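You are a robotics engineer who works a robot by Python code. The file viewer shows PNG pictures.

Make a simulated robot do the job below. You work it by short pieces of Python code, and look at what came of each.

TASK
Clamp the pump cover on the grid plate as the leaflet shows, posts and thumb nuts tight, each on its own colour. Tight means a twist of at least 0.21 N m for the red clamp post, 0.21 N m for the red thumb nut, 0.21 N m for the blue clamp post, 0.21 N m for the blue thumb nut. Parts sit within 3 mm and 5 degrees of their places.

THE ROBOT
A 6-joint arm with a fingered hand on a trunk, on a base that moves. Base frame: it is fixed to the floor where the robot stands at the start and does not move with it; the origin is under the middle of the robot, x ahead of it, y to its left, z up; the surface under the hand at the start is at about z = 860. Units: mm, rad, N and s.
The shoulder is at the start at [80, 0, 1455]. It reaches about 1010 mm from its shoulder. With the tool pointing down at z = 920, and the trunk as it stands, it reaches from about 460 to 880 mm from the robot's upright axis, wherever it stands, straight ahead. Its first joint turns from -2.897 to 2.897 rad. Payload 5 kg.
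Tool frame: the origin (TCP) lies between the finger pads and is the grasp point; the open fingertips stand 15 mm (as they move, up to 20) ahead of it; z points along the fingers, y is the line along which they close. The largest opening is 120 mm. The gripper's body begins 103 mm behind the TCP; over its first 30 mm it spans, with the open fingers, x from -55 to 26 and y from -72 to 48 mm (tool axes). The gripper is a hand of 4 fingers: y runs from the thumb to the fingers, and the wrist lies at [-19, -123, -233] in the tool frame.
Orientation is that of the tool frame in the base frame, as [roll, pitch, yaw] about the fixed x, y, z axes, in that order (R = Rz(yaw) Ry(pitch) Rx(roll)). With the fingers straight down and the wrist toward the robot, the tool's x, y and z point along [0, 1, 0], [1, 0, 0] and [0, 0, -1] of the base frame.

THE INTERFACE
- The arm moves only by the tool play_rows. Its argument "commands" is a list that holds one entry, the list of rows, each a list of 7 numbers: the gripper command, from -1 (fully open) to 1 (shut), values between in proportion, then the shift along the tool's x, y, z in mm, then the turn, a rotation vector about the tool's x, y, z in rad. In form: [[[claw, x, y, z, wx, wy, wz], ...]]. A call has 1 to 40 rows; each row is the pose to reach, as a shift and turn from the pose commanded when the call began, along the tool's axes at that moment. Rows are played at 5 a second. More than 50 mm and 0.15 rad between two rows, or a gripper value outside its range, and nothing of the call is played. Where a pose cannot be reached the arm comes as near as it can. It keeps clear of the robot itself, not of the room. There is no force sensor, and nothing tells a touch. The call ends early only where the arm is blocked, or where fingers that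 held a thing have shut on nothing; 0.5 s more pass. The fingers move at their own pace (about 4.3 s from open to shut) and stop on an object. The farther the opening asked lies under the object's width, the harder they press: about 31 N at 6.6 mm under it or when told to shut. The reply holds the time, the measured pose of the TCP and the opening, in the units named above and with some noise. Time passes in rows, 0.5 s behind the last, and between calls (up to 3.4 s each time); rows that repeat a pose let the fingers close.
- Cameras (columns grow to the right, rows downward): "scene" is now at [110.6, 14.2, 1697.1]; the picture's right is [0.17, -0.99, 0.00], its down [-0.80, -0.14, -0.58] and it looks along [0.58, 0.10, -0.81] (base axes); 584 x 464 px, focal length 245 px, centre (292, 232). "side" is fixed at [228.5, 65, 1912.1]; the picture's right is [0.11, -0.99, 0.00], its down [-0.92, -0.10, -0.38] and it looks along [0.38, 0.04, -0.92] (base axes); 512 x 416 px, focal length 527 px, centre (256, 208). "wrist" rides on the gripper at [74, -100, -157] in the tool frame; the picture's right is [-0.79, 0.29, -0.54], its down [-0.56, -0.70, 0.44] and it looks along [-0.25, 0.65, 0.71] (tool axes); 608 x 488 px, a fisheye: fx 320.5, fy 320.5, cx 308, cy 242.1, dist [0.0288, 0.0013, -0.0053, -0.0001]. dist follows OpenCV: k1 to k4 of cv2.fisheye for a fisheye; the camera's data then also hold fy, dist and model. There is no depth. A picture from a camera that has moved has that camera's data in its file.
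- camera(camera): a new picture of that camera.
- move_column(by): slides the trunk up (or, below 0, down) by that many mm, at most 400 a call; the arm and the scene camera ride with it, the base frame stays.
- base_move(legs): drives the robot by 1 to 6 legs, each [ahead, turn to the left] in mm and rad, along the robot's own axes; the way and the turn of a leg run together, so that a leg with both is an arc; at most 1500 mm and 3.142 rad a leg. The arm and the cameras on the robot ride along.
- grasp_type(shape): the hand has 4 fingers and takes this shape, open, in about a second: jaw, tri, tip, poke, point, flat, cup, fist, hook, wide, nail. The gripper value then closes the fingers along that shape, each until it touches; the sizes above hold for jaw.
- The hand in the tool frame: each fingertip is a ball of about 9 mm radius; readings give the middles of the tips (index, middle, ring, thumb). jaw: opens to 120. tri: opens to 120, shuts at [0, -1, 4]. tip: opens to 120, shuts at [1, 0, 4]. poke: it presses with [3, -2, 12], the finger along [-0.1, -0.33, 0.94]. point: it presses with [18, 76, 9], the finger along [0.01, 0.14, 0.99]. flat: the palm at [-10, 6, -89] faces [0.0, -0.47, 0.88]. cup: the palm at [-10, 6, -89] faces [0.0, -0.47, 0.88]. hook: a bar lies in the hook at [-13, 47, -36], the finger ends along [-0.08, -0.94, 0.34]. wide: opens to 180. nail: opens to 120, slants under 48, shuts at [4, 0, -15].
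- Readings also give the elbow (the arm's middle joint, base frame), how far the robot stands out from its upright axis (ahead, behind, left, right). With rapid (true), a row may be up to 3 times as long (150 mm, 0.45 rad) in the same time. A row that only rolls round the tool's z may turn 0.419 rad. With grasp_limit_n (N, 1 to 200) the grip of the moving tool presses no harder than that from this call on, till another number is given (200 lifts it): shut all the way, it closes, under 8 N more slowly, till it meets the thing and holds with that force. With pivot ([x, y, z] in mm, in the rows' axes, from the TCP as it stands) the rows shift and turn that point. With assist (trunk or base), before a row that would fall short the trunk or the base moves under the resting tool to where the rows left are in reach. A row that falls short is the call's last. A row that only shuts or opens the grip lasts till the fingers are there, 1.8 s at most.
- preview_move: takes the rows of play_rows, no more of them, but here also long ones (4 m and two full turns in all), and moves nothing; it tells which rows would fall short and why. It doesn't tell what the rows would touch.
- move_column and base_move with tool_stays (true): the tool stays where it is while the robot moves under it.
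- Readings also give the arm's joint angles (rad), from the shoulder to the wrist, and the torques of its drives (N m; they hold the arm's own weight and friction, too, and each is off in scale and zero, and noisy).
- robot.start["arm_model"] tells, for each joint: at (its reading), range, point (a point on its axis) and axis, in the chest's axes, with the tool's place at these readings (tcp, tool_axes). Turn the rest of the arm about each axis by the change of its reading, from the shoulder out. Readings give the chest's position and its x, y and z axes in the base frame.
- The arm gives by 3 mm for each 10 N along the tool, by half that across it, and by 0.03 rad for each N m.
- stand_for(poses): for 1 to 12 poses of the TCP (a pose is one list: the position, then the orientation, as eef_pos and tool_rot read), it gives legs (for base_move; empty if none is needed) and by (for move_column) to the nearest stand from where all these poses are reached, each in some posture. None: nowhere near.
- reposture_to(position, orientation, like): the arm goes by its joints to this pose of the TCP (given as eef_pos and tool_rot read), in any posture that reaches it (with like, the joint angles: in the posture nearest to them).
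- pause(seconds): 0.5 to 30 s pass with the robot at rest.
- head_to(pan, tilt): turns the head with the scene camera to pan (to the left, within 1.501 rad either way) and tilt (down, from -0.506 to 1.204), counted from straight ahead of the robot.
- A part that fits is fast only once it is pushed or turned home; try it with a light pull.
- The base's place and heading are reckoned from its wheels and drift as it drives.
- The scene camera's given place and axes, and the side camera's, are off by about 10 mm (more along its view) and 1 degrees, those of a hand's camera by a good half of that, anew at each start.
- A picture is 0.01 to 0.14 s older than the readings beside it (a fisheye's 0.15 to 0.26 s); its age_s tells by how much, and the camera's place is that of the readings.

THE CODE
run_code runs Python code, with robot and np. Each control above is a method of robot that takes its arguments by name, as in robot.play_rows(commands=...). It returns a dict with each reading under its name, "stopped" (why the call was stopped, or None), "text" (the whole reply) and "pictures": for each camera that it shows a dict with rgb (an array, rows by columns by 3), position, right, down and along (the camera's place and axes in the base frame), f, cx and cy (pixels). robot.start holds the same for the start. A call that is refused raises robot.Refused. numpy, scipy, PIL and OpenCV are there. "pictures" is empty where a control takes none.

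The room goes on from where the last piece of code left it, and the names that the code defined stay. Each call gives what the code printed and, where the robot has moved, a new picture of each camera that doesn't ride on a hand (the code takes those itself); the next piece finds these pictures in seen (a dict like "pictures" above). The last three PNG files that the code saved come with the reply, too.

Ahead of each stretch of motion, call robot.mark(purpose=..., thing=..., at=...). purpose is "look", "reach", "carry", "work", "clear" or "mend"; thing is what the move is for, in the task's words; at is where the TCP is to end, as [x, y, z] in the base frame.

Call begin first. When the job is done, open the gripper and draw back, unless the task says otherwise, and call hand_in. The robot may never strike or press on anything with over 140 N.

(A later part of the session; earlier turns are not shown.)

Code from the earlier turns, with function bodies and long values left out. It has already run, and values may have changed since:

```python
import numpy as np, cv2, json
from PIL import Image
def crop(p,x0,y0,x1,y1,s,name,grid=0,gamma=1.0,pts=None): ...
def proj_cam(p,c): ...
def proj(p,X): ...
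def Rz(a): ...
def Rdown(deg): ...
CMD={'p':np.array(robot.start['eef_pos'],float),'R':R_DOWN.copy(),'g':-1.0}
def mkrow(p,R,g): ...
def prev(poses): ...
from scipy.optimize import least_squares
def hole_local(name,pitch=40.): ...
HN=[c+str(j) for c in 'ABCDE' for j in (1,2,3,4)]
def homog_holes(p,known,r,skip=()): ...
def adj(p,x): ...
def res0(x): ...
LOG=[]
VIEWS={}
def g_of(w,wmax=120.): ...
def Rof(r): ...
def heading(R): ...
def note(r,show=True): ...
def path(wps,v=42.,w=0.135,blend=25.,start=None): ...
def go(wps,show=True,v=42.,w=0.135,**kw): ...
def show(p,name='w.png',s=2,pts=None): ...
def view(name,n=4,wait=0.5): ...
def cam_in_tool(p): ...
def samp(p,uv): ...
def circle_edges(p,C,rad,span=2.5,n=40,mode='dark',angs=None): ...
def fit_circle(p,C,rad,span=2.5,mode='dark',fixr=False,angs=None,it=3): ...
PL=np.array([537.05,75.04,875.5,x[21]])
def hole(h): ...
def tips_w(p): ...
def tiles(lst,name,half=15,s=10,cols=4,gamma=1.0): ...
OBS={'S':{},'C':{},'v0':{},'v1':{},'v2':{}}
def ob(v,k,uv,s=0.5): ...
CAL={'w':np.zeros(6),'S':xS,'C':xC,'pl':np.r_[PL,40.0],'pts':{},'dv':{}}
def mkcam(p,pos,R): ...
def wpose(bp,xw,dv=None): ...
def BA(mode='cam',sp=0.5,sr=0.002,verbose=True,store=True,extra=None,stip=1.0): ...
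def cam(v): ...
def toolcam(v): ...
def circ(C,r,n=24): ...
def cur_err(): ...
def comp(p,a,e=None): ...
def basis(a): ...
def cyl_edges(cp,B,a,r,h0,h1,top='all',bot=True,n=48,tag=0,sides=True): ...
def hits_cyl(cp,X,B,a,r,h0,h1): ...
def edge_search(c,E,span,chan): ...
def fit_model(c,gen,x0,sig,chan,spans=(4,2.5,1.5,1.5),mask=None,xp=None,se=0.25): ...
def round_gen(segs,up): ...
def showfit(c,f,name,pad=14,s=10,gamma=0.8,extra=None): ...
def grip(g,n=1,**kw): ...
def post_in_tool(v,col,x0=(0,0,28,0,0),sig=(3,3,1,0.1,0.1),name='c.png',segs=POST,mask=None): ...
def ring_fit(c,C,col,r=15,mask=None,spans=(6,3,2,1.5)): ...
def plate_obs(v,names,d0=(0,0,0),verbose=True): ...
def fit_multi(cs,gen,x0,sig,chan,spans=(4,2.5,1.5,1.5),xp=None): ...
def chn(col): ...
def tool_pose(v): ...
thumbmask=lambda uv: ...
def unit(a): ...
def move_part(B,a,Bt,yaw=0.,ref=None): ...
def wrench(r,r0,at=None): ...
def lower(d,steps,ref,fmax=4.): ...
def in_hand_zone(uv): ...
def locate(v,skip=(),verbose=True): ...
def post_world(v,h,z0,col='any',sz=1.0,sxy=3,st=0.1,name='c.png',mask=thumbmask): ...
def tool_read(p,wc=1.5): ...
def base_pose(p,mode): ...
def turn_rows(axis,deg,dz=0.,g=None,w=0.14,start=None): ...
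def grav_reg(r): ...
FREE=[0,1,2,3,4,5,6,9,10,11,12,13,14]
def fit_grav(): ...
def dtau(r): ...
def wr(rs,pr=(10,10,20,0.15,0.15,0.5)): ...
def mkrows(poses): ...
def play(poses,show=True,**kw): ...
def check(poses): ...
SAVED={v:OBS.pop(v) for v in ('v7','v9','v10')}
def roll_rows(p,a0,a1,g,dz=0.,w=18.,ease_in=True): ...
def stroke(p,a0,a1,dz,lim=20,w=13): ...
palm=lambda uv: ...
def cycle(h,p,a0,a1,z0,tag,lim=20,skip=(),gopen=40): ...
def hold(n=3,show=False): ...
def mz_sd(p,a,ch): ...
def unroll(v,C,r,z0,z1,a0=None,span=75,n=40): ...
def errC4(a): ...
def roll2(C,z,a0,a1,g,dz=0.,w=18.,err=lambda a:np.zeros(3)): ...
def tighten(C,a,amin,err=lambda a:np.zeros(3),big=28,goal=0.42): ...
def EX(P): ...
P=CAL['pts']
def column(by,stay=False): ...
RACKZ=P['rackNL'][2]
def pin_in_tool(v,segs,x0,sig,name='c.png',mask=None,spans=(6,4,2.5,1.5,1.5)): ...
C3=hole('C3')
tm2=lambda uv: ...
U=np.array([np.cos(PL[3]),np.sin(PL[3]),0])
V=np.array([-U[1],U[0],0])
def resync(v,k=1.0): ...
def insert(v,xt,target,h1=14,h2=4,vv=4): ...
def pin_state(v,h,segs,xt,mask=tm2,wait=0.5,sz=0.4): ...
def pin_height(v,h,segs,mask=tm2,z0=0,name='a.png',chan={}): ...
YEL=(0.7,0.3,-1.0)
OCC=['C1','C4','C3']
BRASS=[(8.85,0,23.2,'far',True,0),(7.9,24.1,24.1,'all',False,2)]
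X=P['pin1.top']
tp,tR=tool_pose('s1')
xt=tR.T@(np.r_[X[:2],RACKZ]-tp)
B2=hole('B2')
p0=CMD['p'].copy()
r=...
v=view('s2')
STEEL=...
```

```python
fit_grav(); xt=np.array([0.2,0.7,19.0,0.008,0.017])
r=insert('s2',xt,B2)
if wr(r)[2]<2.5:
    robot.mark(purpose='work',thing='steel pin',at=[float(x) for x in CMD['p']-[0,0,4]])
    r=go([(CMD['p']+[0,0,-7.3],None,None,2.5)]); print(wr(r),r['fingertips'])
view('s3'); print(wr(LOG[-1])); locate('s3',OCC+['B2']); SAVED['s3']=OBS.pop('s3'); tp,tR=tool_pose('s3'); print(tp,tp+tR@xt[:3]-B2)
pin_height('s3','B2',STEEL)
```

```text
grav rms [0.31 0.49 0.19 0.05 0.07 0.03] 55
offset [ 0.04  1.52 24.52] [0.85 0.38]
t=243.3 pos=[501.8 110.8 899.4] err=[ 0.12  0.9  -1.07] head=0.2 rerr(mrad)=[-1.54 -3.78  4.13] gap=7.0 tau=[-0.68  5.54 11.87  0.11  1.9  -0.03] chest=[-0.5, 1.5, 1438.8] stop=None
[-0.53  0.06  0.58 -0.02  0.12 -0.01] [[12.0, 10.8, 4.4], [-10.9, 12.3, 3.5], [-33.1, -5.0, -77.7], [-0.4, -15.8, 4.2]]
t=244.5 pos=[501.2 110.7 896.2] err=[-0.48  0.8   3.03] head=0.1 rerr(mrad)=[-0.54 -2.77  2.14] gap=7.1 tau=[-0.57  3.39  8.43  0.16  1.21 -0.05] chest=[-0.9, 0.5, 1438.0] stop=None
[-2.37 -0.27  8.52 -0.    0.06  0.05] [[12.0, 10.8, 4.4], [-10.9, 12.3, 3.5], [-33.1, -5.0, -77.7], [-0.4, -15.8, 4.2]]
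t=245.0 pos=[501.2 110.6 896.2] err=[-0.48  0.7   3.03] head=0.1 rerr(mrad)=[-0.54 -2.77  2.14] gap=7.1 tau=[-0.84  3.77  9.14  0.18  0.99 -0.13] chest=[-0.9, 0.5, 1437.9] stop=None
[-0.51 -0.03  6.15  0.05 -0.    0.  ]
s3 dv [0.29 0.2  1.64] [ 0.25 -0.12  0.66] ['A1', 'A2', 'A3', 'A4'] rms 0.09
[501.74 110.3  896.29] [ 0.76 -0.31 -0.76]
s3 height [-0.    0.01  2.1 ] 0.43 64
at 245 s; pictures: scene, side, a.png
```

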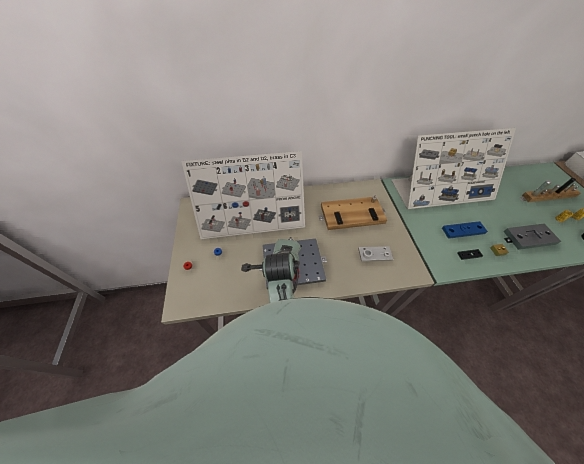

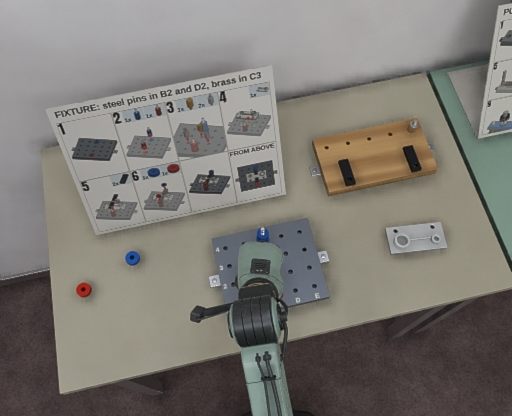

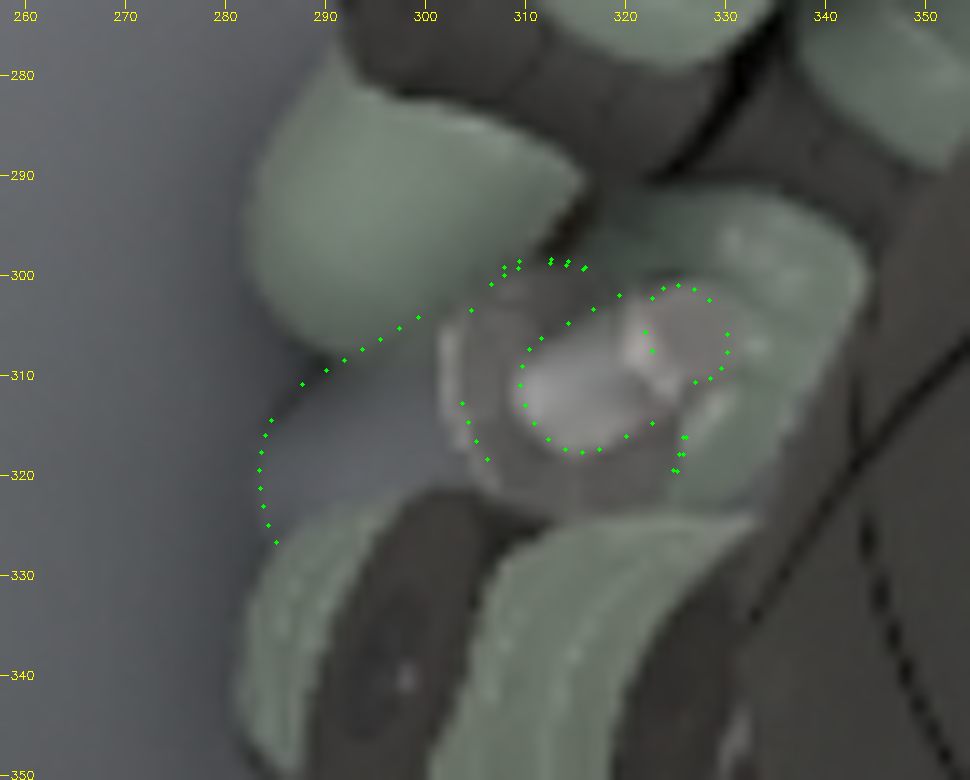

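```python
robot.mark(purpose='clear',thing='steel pin',at=[float(B2[0]),float(B2[1]),975])
pn=CMD['p']+[0,0,3]; r=play([(pn,CMD['R'],1.0),(pn,CMD['R'],g_of(30))]); FREE.append(len(LOG)-1)
view('s4',wait=0)
def occluded(c,X,parts):
    return any(hits_cyl(c['position'],X+[0,0,0.2],hole(h),np.array([0,0,1.]),r,-1,z) for h,r,z in parts)
PARTS=[('C1',15,42),('C1',6,68),('C4',15,42),('C4',6,68),('C3',11,26),('B2',11,26),('B2',6,38)]
def plate_edges(c,holes=True,parts=None,extra_occ=None):
    E=[]; Z=np.array([0,0,1.]); parts=PARTS if parts is None else parts
    for ax_,tn,hw,hl in ((U,V,PW[0],PW[1]),(V,U,PW[1],PW[0])):
        for sg in (-1,1):
            if (c['position']-PL[:3])@ax_*sg>hw-5: continue   # only the silhouette edges
            for s in np.arange(-hl+4,hl-3,6):
                if ax_ is V and abs(s)<16: continue
                E.append((PL[:3]+ax_*sg*hw+tn*s,tn,ax_*sg,0))
    for h in HN:
        if h in [p[0] for p in parts]: continue
        for a in np.linspace(0,2*np.pi,16,endpoint=False):
            n_=np.array([np.cos(a),np.sin(a),0]); E.append((hole(h)+4.4*n_-0.8*Z,np.cross(Z,n_),n_,1))
    uv=proj(c,np.array([e[0] for e in E]))
    return [e for e,q in zip(E,uv) if 6<q[0]<602 and 6<q[1]<482 and np.hypot(q[0]-308,q[1]-242)<350 and not in_hand_zone(q) and not occluded(c,e[0],parts) and not (extra_occ and extra_occ(q))]
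PW=[88,104]
def locate2(v,verbose=True,parts=None,extra_occ=None,name=None,edges=False):
    CAL['dv'].pop(v,None); bp=base_pose(VIEWS[v],CAL['mode']); d=np.zeros(6); c=cam(v); E=[e for e in plate_edges(c,parts=parts,extra_occ=extra_occ) if edges or e[3]==1]; X=np.array([e[0] for e in E])
    for sp in (5,3,1.8,1.5):
        uv,N,rs,st=edge_search(c,E,sp,{1:(-1/3,-1/3,-1/3)}); ok=~np.isnan(rs); tg=(uv+N*np.nan_to_num(rs)[:,None])[ok]
        def f(d):
            pos,R=wpose(bp,CAL['w'],d); return np.r_[((proj_cam(c,(X[ok]-pos)@R)-tg)*N[ok]).sum(1)/0.7,d[:3]/1.2,d[3:]/0.002]
        s=least_squares(f,d,loss='soft_l1',x_scale=[1,1,1,.002,.002,.002]); d=s.x; CAL['dv'][v]=d; c=cam(v)
    if verbose: print(v,'dv',d[:3],d[3:]*1000,ok.sum(),'med',(np.median(np.abs(s.fun[:-6]))*0.7).round(2))
    if name: show(c,name,pts=proj(c,X[ok]))
for v in ('s2','s3','s4'): locate2(v,name='w.png' if v=='s4' else None); print(tool_pose(v)[0])
pin_height('s3','B2',STEEL,name=None); pin_height('s4','B2',STEEL,mask=None)
post_world('s4','C1',1,sz=3,sxy=0.02,st=0.0005,mask=lambda uv:uv[:,1]>385,name='c.png')
```

```text
t=246.8 pos=[501.5 110.8 896. ] err=[-0.18  0.9  -0.17] head=0.4 rerr(mrad)=[-1.53 -3.78  6.13] gap=30.0 tau=[-0.67  5.29 11.84  0.06  1.67 -0.06] chest=[-0.3, 0.4, 1436.6] stop=None
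s2 dv [0.07 0.59 0.36] [-0.76  1.01 -0.09] 89 med 0.27
[501.22 112.37 921.75]
s3 dv [0.17 0.28 1.88] [-0.84 -0.14  0.76] 86 med 0.3
[501.62 110.38 896.53]
s4 dv [0.39 0.19 0.18] [-1.02  0.1   0.09] 85 med 0.29
[501.91 110.5  896.24]
s3 height [-0.01  0.01  2.15] 0.41 66
s4 height [0.09 0.2  1.76] 0.32 86
s4 post-hole [0.02 0.01 1.17] tilt [0.02 0.01] 0.19 42
at 247 s; pictures: scene, side, w.png, a.png, c.png
```

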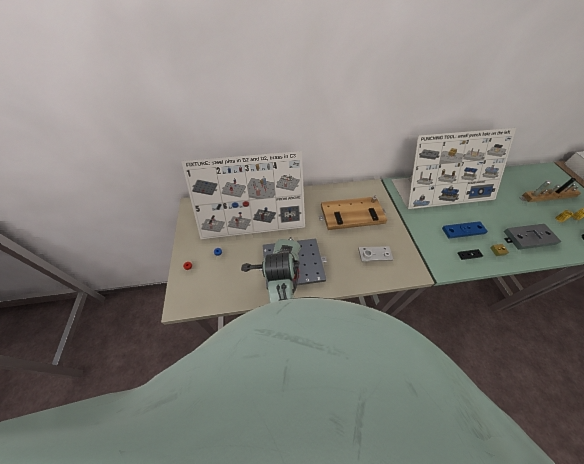

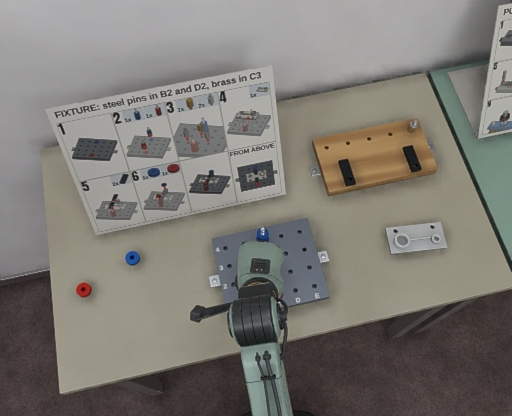

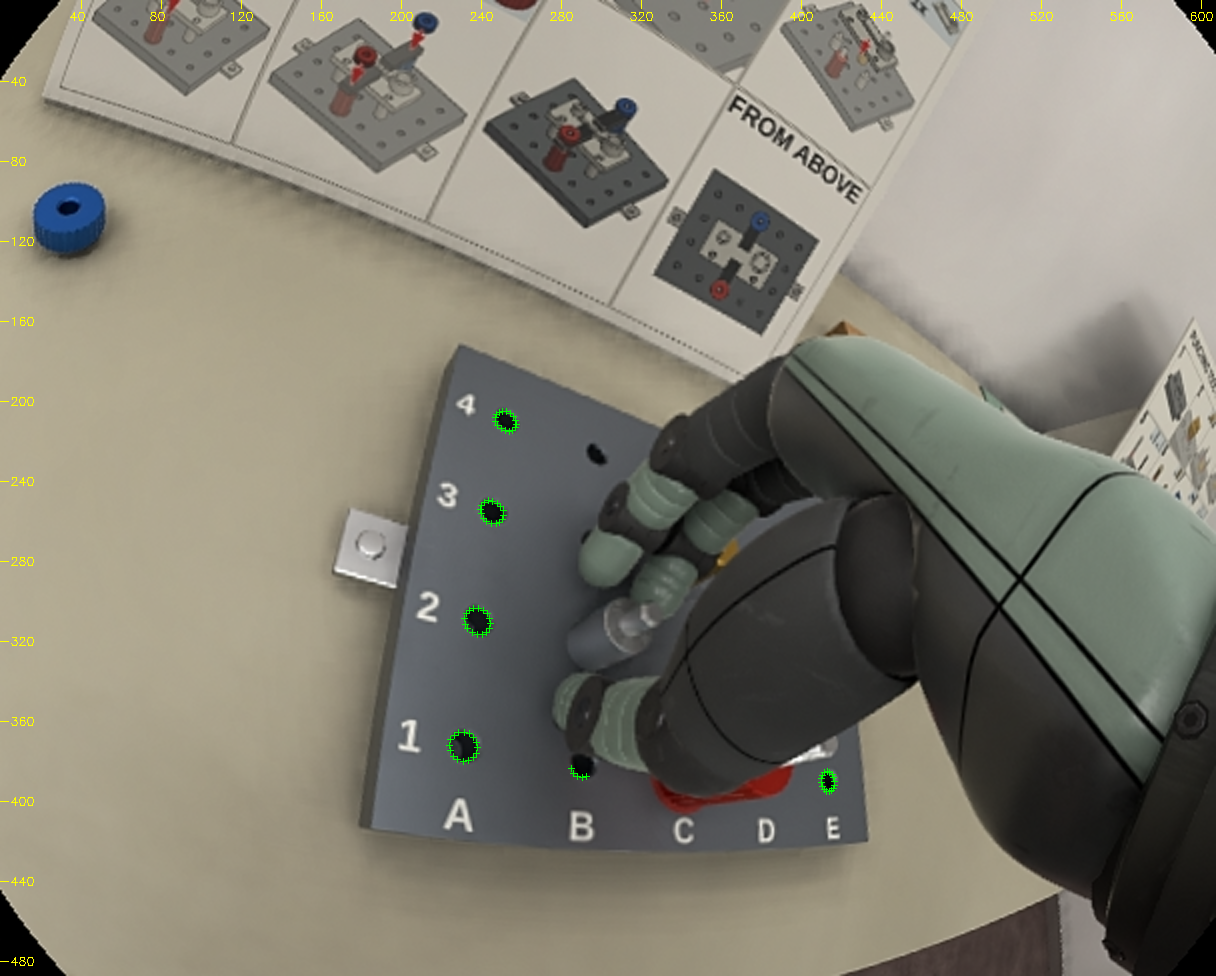

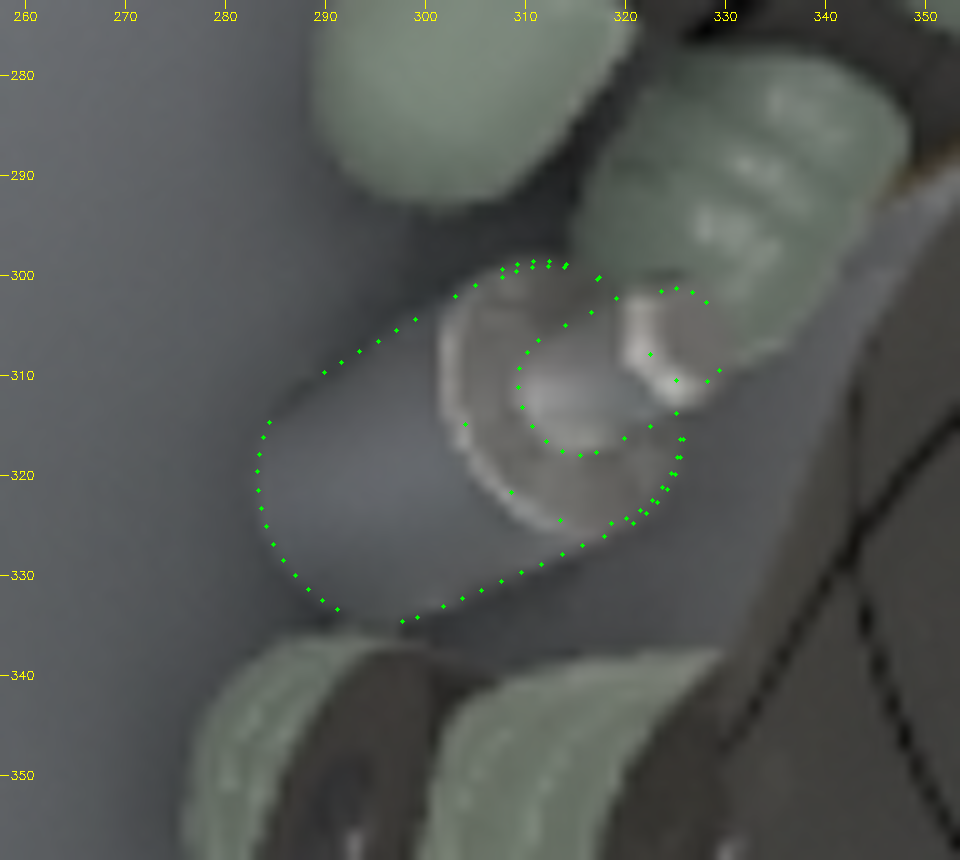

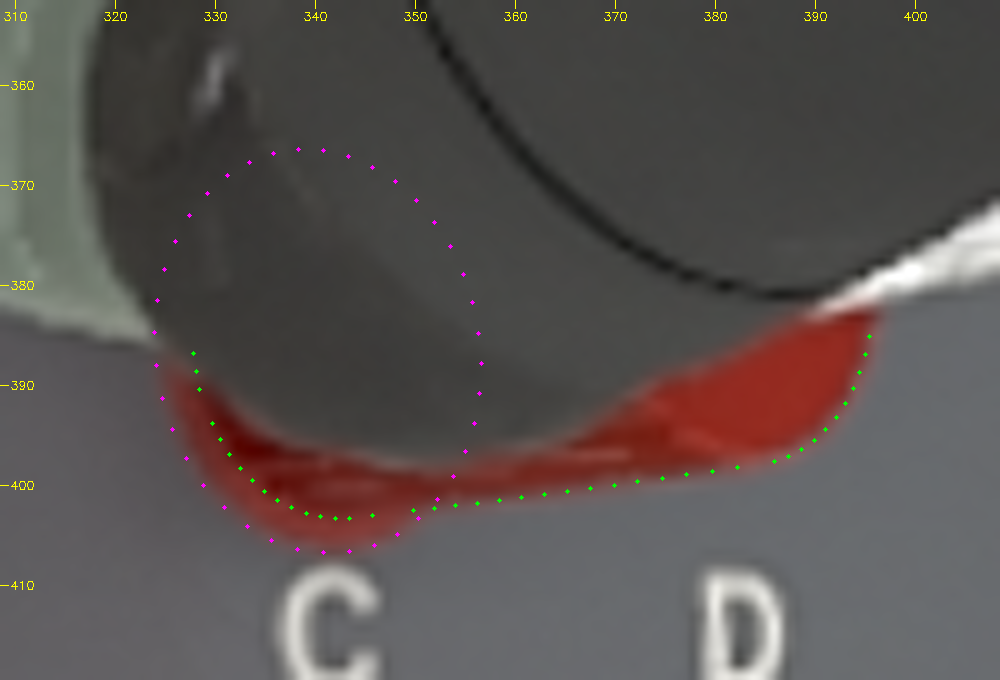

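```python
OCC.append('B2'); X=P['pin2.top']
r=go([(np.r_[CMD['p'][:2],930],0,None,20),(np.r_[CMD['p'][:2],975],0,None,30)],show=False)
robot.mark(purpose='reach',thing='steel pin',at=[float(X[0]),float(X[1]),904])
r=go([((X[0]-0.6,X[1]+0.6,1042),-8,g_of(34))]); FREE.append(len(LOG)-1)
r=column(-104)
r=go([(np.r_[CMD['p'][:2],903.8],None,None,16)])
v=view('t1'); FREE.append(len(LOG)-1)
tp,tR=tool_pose('t1'); xt=tR.T@(np.r_[X[:2],RACKZ+1.5]-tp); print('expected',xt)
f0=pin_in_tool('t1',STEEL,np.r_[xt,0,0],(3,3,0.1,1e-3,1e-3)); show(v,pts=proj(cam('t1'),np.array([P[k] for k in ('rackFL','rhole','sh1','sh2','s1FR','rackNR')])))
```

```text
t=251.7 pos=[ 882.9 -213.2 1041.1] err=[-1.35 -0.63 -0.9 ] head=-7.8 rerr(mrad)=[2.2  1.3  3.83] gap=32.1 tau=[-1.15 24.45 12.39  0.63  1.73  0.  ] chest=[-0.4, 0.4, 1436.6] stop=None
t=253.5 pos=[ 882.6 -213.5  937.3] err=[-1.65 -0.93 -0.7 ] head=-7.8 rerr(mrad)=[ 1.93 -0.68  3.83] gap=32.1 tau=[-0.76 24.33 12.01  0.75  1.77 -0.1 ] chest=[0.4, -0.1, 1333.3] stop=None
t=254.6 pos=[ 884.4 -212.8  903.4] err=[ 0.15 -0.23 -0.4 ] head=-7.8 rerr(mrad)=[ 1.93 -0.68  3.83] gap=32.1 tau=[-0.65 24.34 12.22  0.59  1.53  0.  ] chest=[0.9, -0.2, 1333.3] stop=None
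t=255.1 pos=[ 884.3 -212.7  903.3] err=[ 0.05 -0.13 -0.5 ] head=-7.8 rerr(mrad)=[ 1.93 -0.68  3.83] gap=32.1 tau=[-0.56 24.46 12.25  0.71  1.61 -0.07] chest=[0.9, -0.2, 1333.3] stop=None
expected [-0.31  0.63 18.73]
t1 in tool [-0.97  1.76 18.7 ] tilt deg [ 0.02 -0.03] sd [0.07 0.08 0.1 ] [0.06 0.06] 0.59 -0.35 86
at 255 s; pictures: scene, side, c.png, w.png
```

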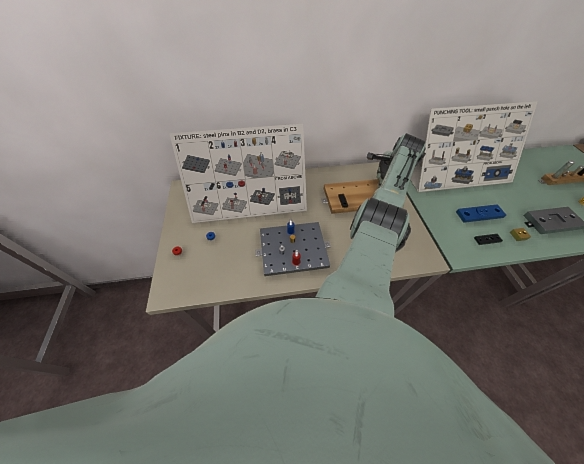

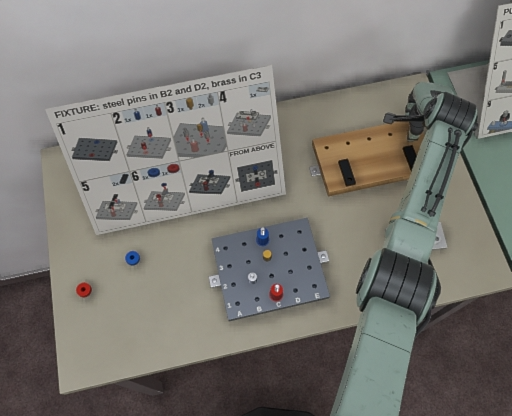

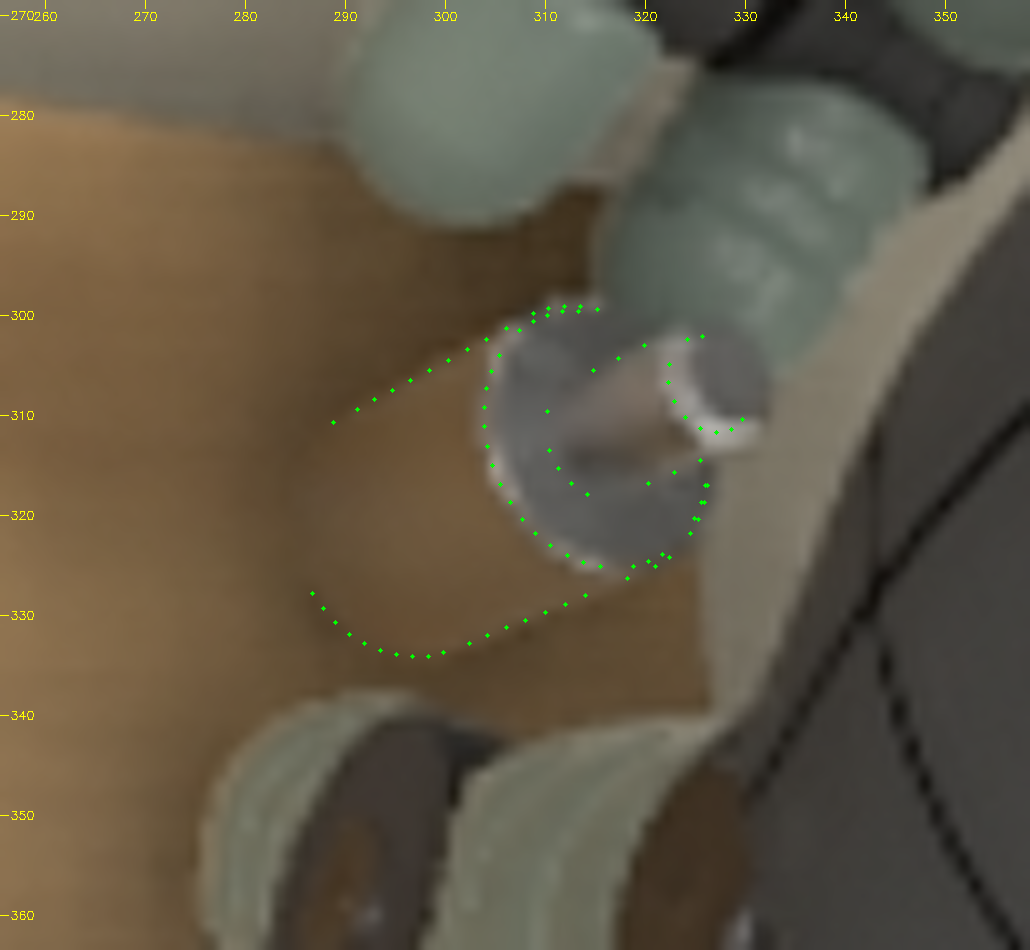

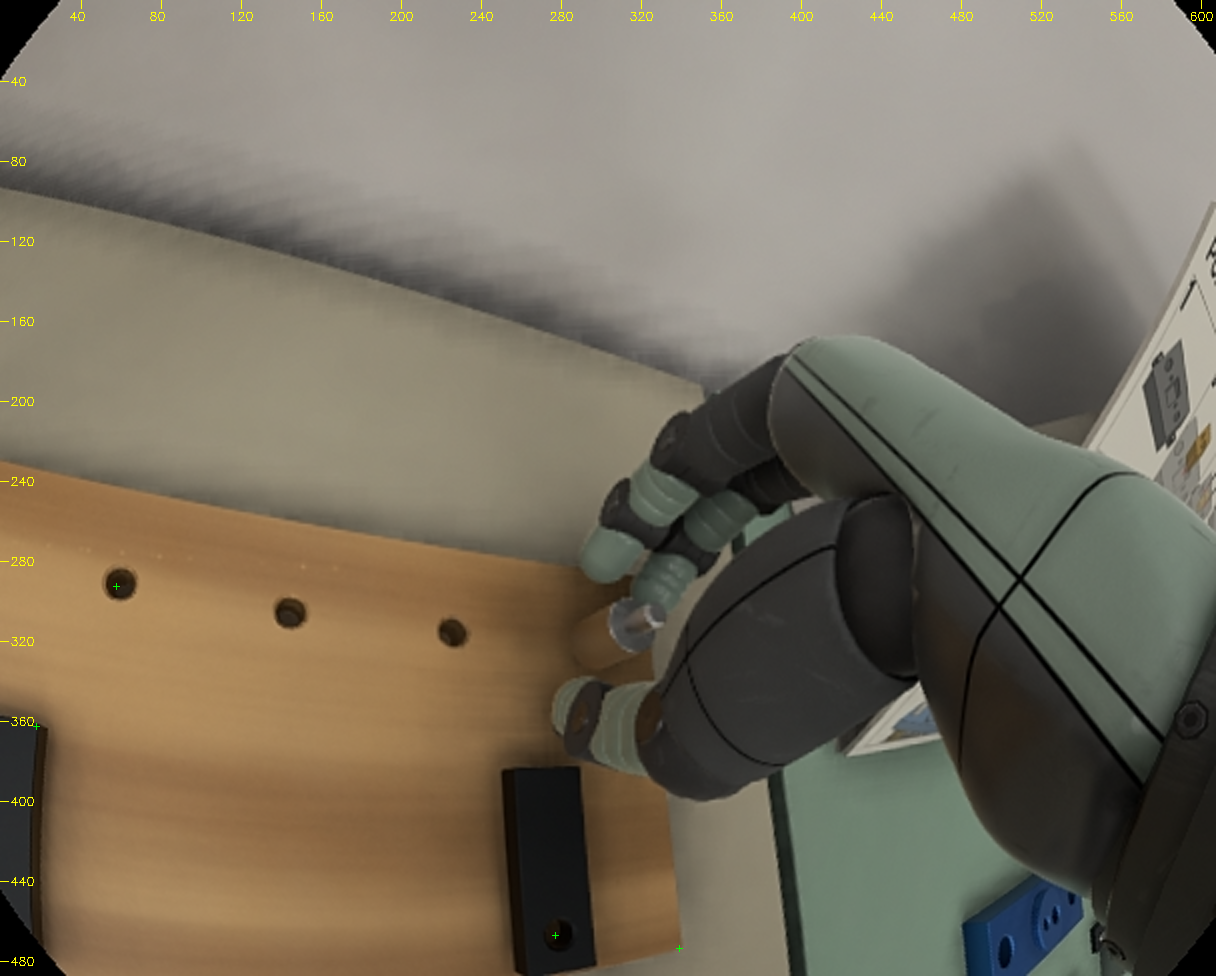

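```python
D2=hole('D2'); p0=CMD['p'].copy()
wps=[(p0+[0,0,16],None,1.0,6),(p0+[-15,0,45],None,None,25),(np.r_[(D2+20*U-50*V)[:2],965],22,None),(np.r_[(D2-3*V)[:2],945],25,None,28),(np.r_[D2[:2],920],25,None,20)]
assert check(path(wps+[(np.r_[D2[:2],890],25,None)]))
r=grip(1.0,grasp_limit_n=8); print(r['fingertips'],wr(r))
robot.mark(purpose='carry',thing='steel pin',at=[float(D2[0]),float(D2[1]),897])
r=go(wps)
v=view('t2'); FREE.append(len(LOG)-1); print(LOG[-1]['fingertips'])
locate2('t2',name='w.png')
f2=pin_in_tool('t2',STEEL,[-0.8,1.3,18.2,0,0.0],(1.5,1.5,0.2,.05,.05),mask=tm2,spans=(3,2,1.5,1.5))
pin_height('t2','B2',STEEL,mask=None,z0=1); pin_height('t2','C3',BRASS,mask=lambda uv:uv[:,0]<292,name=None)
```

```text
t=256.8 pos=[ 884.3 -212.7  903.2] err=[ 0.05 -0.13 -0.6 ] head=-7.8 rerr(mrad)=[ 1.93 -0.68  3.83] gap=8.5 tau=[-0.57 24.67 11.97  0.67  1.58 -0.07] chest=[0.8, -0.1, 1333.3] stop=None
[[11.1, 10.9, 4.7], [-11.5, 13.2, 5.0], [-32.3, -8.3, -70.2], [-0.1, -16.8, 3.2]] [-0.01  0.16  0.53 -0.03  0.01 -0.05]
t=261.0 pos=[526.7  35.7 918.1] err=[-0.73  0.61 -1.9 ] head=24.9 rerr(mrad)=[ 2.91 -1.51 -1.13] gap=7.5 tau=[-0.24  8.65 10.14  0.99  1.67 -0.02] chest=[0.7, 0.1, 1333.3] stop=None
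t=261.5 pos=[526.8  35.5 918.1] err=[-0.63  0.41 -1.9 ] head=24.9 rerr(mrad)=[ 2.91 -1.51 -1.13] gap=7.5 tau=[-0.42  9.13 10.38  0.91  1.57 -0.04] chest=[0.7, 0.0, 1333.3] stop=None
[[11.1, 9.7, 5.3], [-11.0, 12.7, 5.0], [-33.1, -5.3, -77.5], [0.1, -16.5, 2.9]]
t2 dv [ 0.05  0.16 -0.24] [-0.03  0.44 -1.28] 157 med 0.29
t2 in tool [-0.76  2.69 18.21] tilt deg [-1.38 -4.06] sd [0.14 0.19 0.2 ] [0.25 0.3 ] 0.28 0.04 51
t2 height [ 0.03 -0.35  1.75] 0.32 109
t2 height [-0.02 -0.05  1.41] 0.2 89
at 262 s; pictures: scene, side, w.png, c.png, a.png
```

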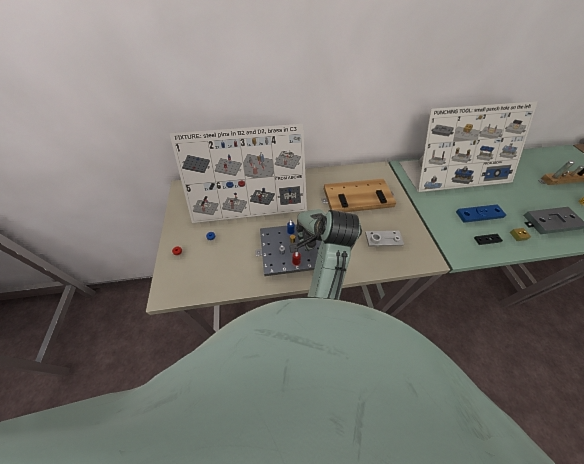

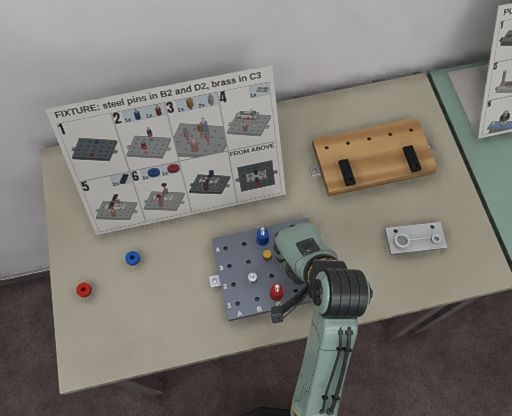

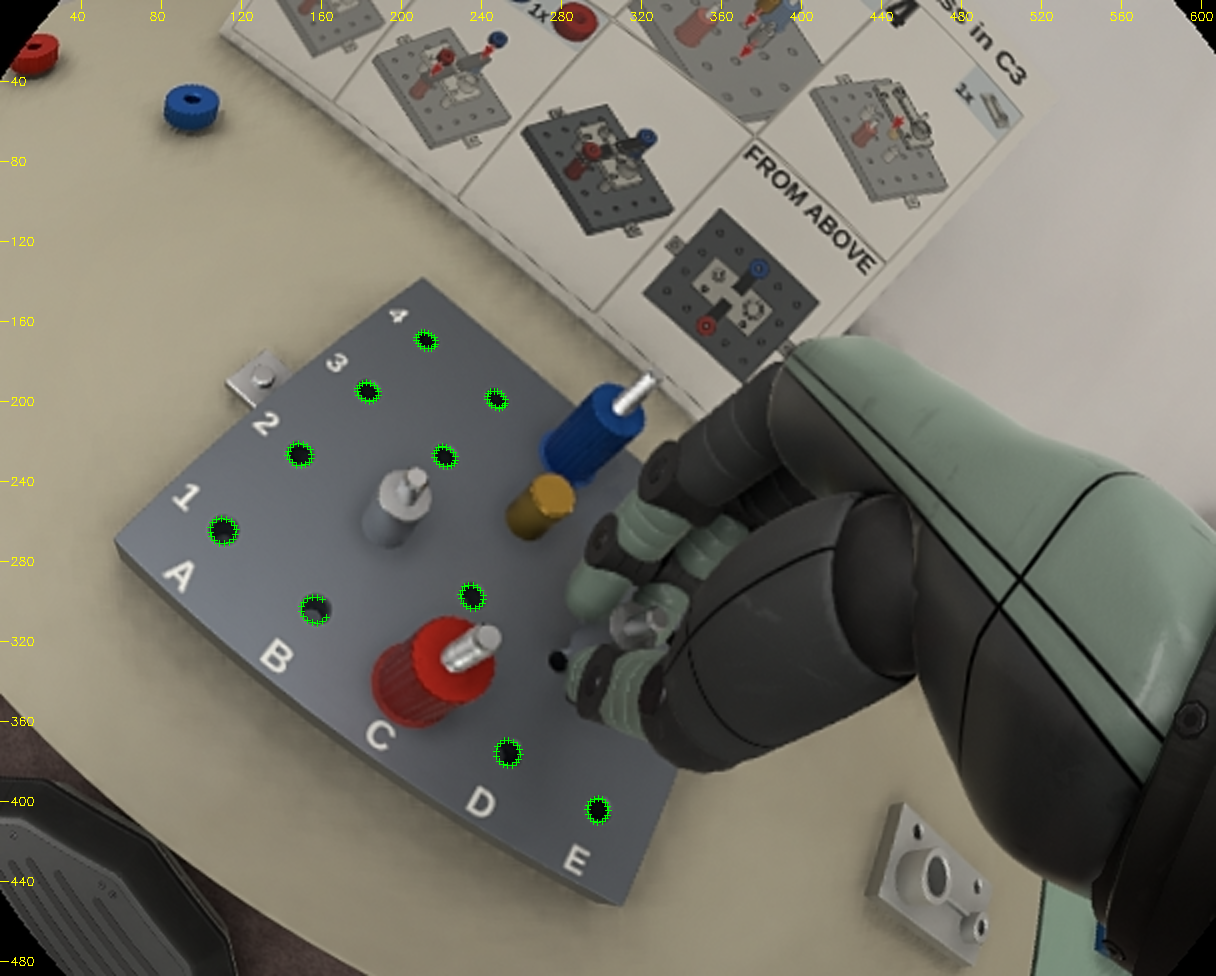

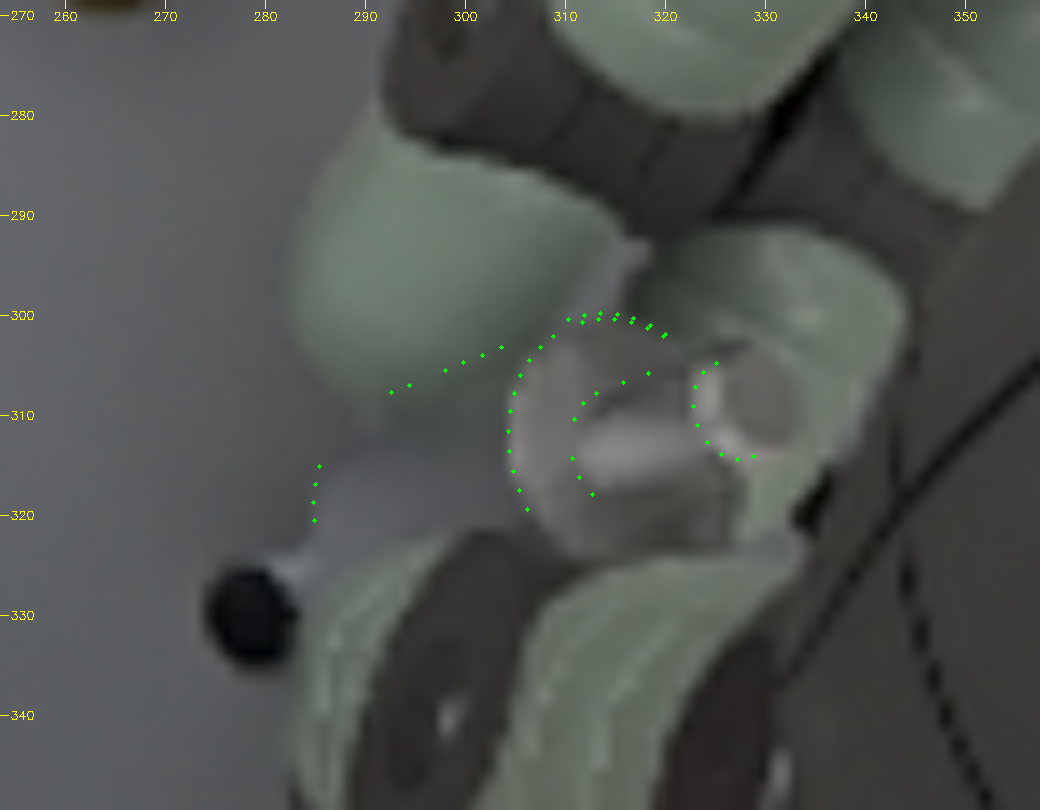

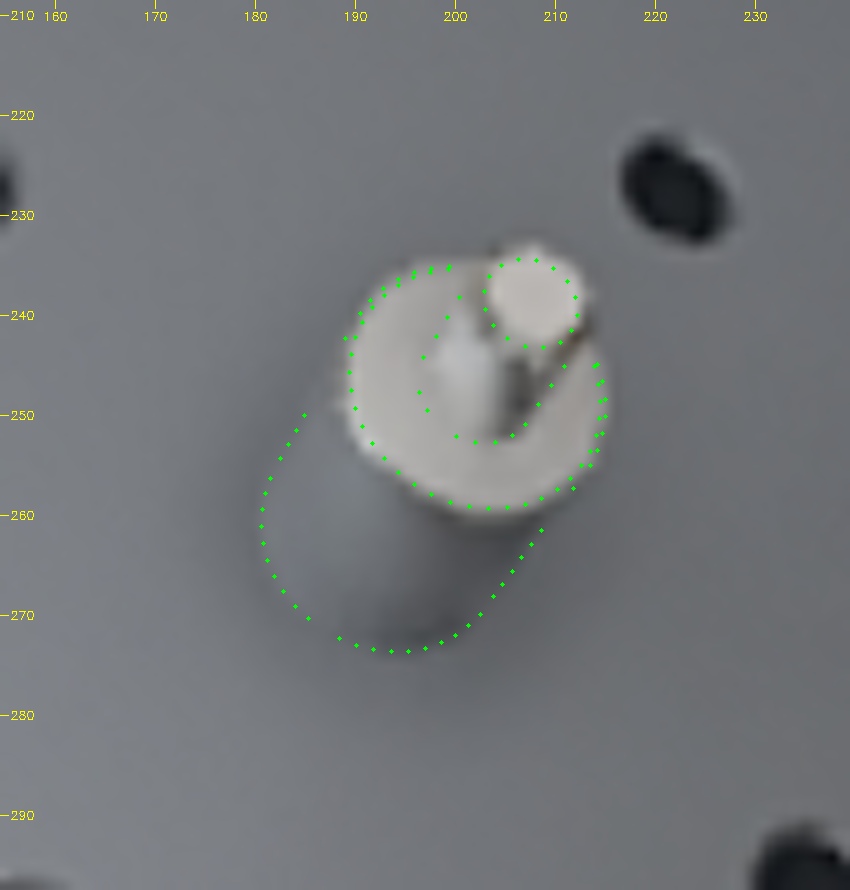

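```python
c=toolcam('t2')
def spig(xt): 
    a=unit(np.r_[xt[3:],-1]); return proj(c,np.vstack([circ(xt[:3]-a*9,4,14),circ(xt[:3],8.85,20),circ(xt[:3]+a*37.5,3,8)]))
xa=np.array([0.2,0.7,19.0,0.008,0.017]); xt=np.array([-0.8,2.1,18.2,-0.016,-0.045])
A=[]
for v,x_ in (('s2',xa),('t2',xt)):
    q=dict(VIEWS[v]); q['rgb']=(q['rgb']-70)*3.2
    A+= [crop(q,268,295,338,345,9,None,10),crop(q,268,295,338,345,9,None,10,pts=spig(x_))]
Image.fromarray(np.vstack([np.hstack(A[:2]),np.hstack(A[2:])])).save('a.png')
```

```text
at 262 s; pictures: a.png
```

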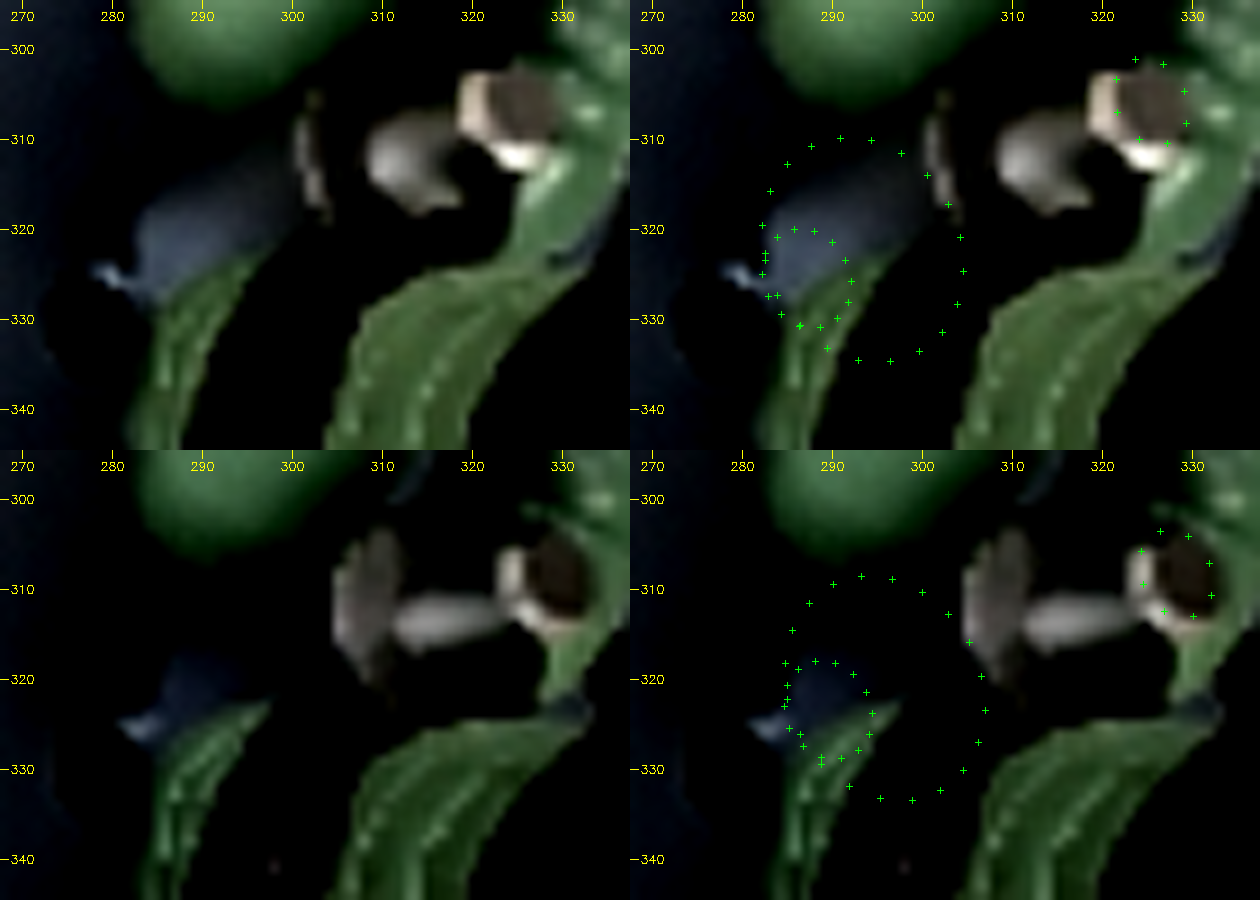

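```python
fit_grav(); xt=np.array([-1.0,2.0,18.2,-0.02,-0.04])
r=insert('t2',xt,D2)
if wr(r)[2]<2.5:
    robot.mark(purpose='work',thing='steel pin',at=[float(x) for x in CMD['p']-[0,0,4]])
    r=go([(CMD['p']+[0,0,-8.3],None,None,2.5)]); print(wr(r),r['fingertips'])
view('t3'); print(wr(LOG[-1])); locate2('t3'); tp,tR=tool_pose('t3'); print(tp,tp+tR@xt[:3]-D2)
pin_height('t3','D2',STEEL,z0=1)
```

```text
grav rms [0.31 0.47 0.19 0.05 0.07 0.03] 60
offset [ 1.97  0.28 22.63] [-1.61 -2.14]
t=262.9 pos=[526.   36.4 901.1] err=[-0.01  0.87 -0.31] head=24.8 rerr(mrad)=[ 2.29 -5.17 -2.46] gap=7.5 tau=[-0.59  8.03  9.95  0.68  1.25 -0.12] chest=[0.9, 0.0, 1333.3] stop=None
[ 0.77  0.57  1.15  0.03  0.04 -0.02] [[11.1, 9.7, 5.3], [-11.0, 12.7, 5.0], [-33.1, -5.3, -77.5], [0.1, -16.5, 2.9]]
t=264.1 pos=[525.7  36.2 896. ] err=[-0.31  0.67  2.89] head=24.8 rerr(mrad)=[ 4.47 -7.47 -2.39] gap=7.2 tau=[ 1.48  6.78  7.7   0.01  0.8  -0.27] chest=[0.1, 0.2, 1333.4] stop=None
[-0.39  3.51  6.39 -0.21 -0.09 -0.17] [[11.1, 9.7, 5.3], [-11.0, 12.7, 5.0], [-33.1, -5.3, -77.5], [0.1, -16.5, 2.9]]
t=264.6 pos=[525.7  36.2 896. ] err=[-0.31  0.67  2.89] head=24.8 rerr(mrad)=[ 4.47 -7.47 -2.39] gap=7.2 tau=[ 0.89  6.83  7.96  0.03  0.89 -0.24] chest=[0.0, 0.3, 1333.3] stop=None
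[-0.42  2.87  6.03 -0.11 -0.06 -0.1 ]
t3 dv [0.67 0.49 1.48] [ 0.1  -0.2  -0.87] 144 med 0.37
[526.45  36.12 895.84] [ 0.84  0.34 -0.47]
t3 height [-0.04 -0.01  2.08] 0.49 58
at 265 s; pictures: scene, side, a.png
```

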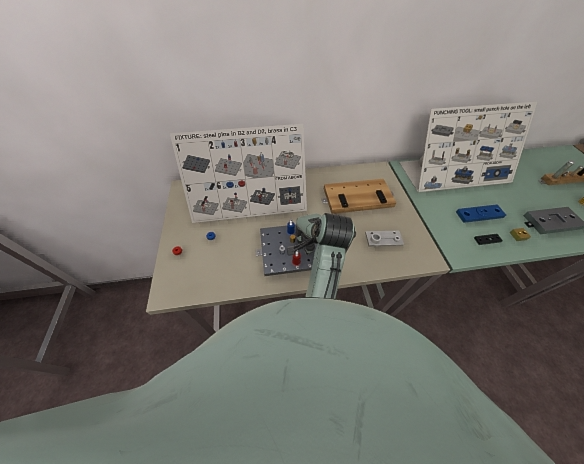

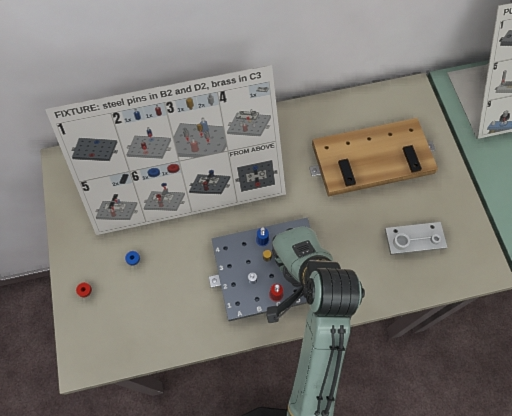

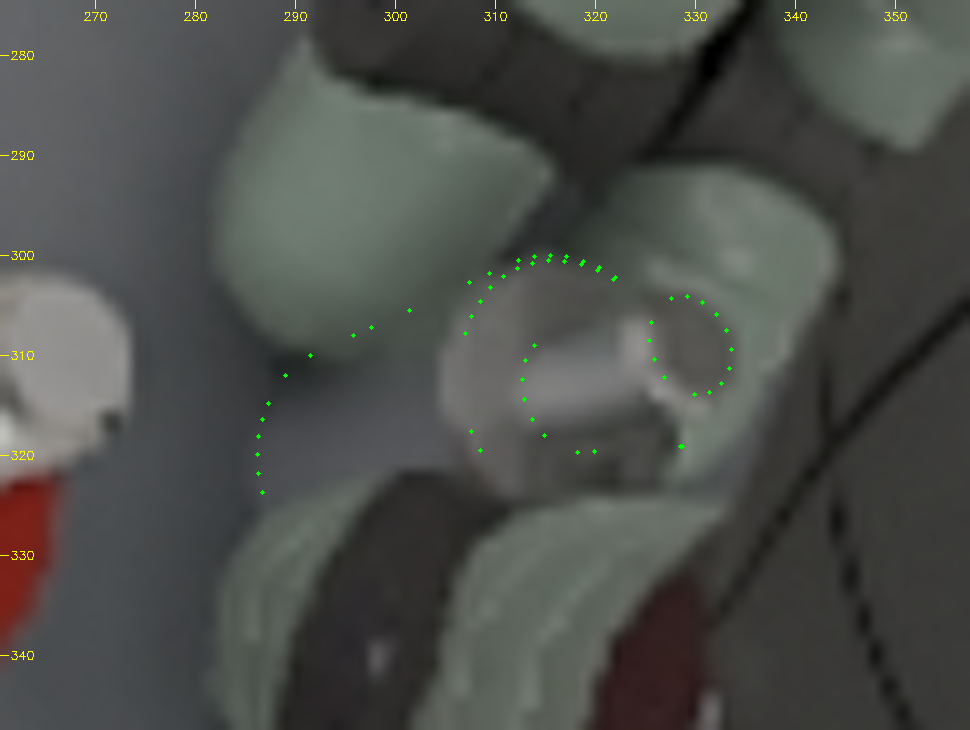

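```python
r=go([(CMD['p']+[0,0.6,-5.5],None,None,1.5)],grasp_limit_n=14); print(wr(r),r['fingertips'])
view('t4'); print(wr(LOG[-1])); locate2('t4'); tp,tR=tool_pose('t4'); print(tp,tp+tR@xt[:3]-D2)
pin_height('t4','D2',STEEL,z0=1)
```

```text
t=265.9 pos=[526.2  37.2 893.5] err=[0.19 1.07 5.89] head=24.9 rerr(mrad)=[  5.25 -11.52  -1.3 ] gap=7.2 tau=[-0.32  2.15  4.27  0.   -0.81 -0.26] chest=[-0.4, 0.6, 1332.7] stop=None
[ 2.04  1.05 15.15 -0.03 -0.17 -0.1 ] [[11.2, 9.2, 3.9], [-11.0, 12.7, 5.0], [-33.1, -5.3, -77.5], [0.1, -16.5, 2.9]]
t=266.4 pos=[526.3  37.2 893.2] err=[0.29 1.07 5.59] head=24.9 rerr(mrad)=[  5.25 -11.52  -1.3 ] gap=7.2 tau=[-0.02  2.54  4.49  0.09 -0.81 -0.22] chest=[-0.3, 0.6, 1332.6] stop=None
[ 2.3   1.2  14.27 -0.1  -0.2  -0.11]
t4 dv [ 0.67 -0.17  3.39] [ 0.69 -1.55 -1.41] 145 med 0.36
[526.58  36.47 893.78] [ 1.07  0.7  -2.51]
t4 height [-0.03 -0.09  1.19] 0.55 58
at 266 s; pictures: scene, side, a.png
```

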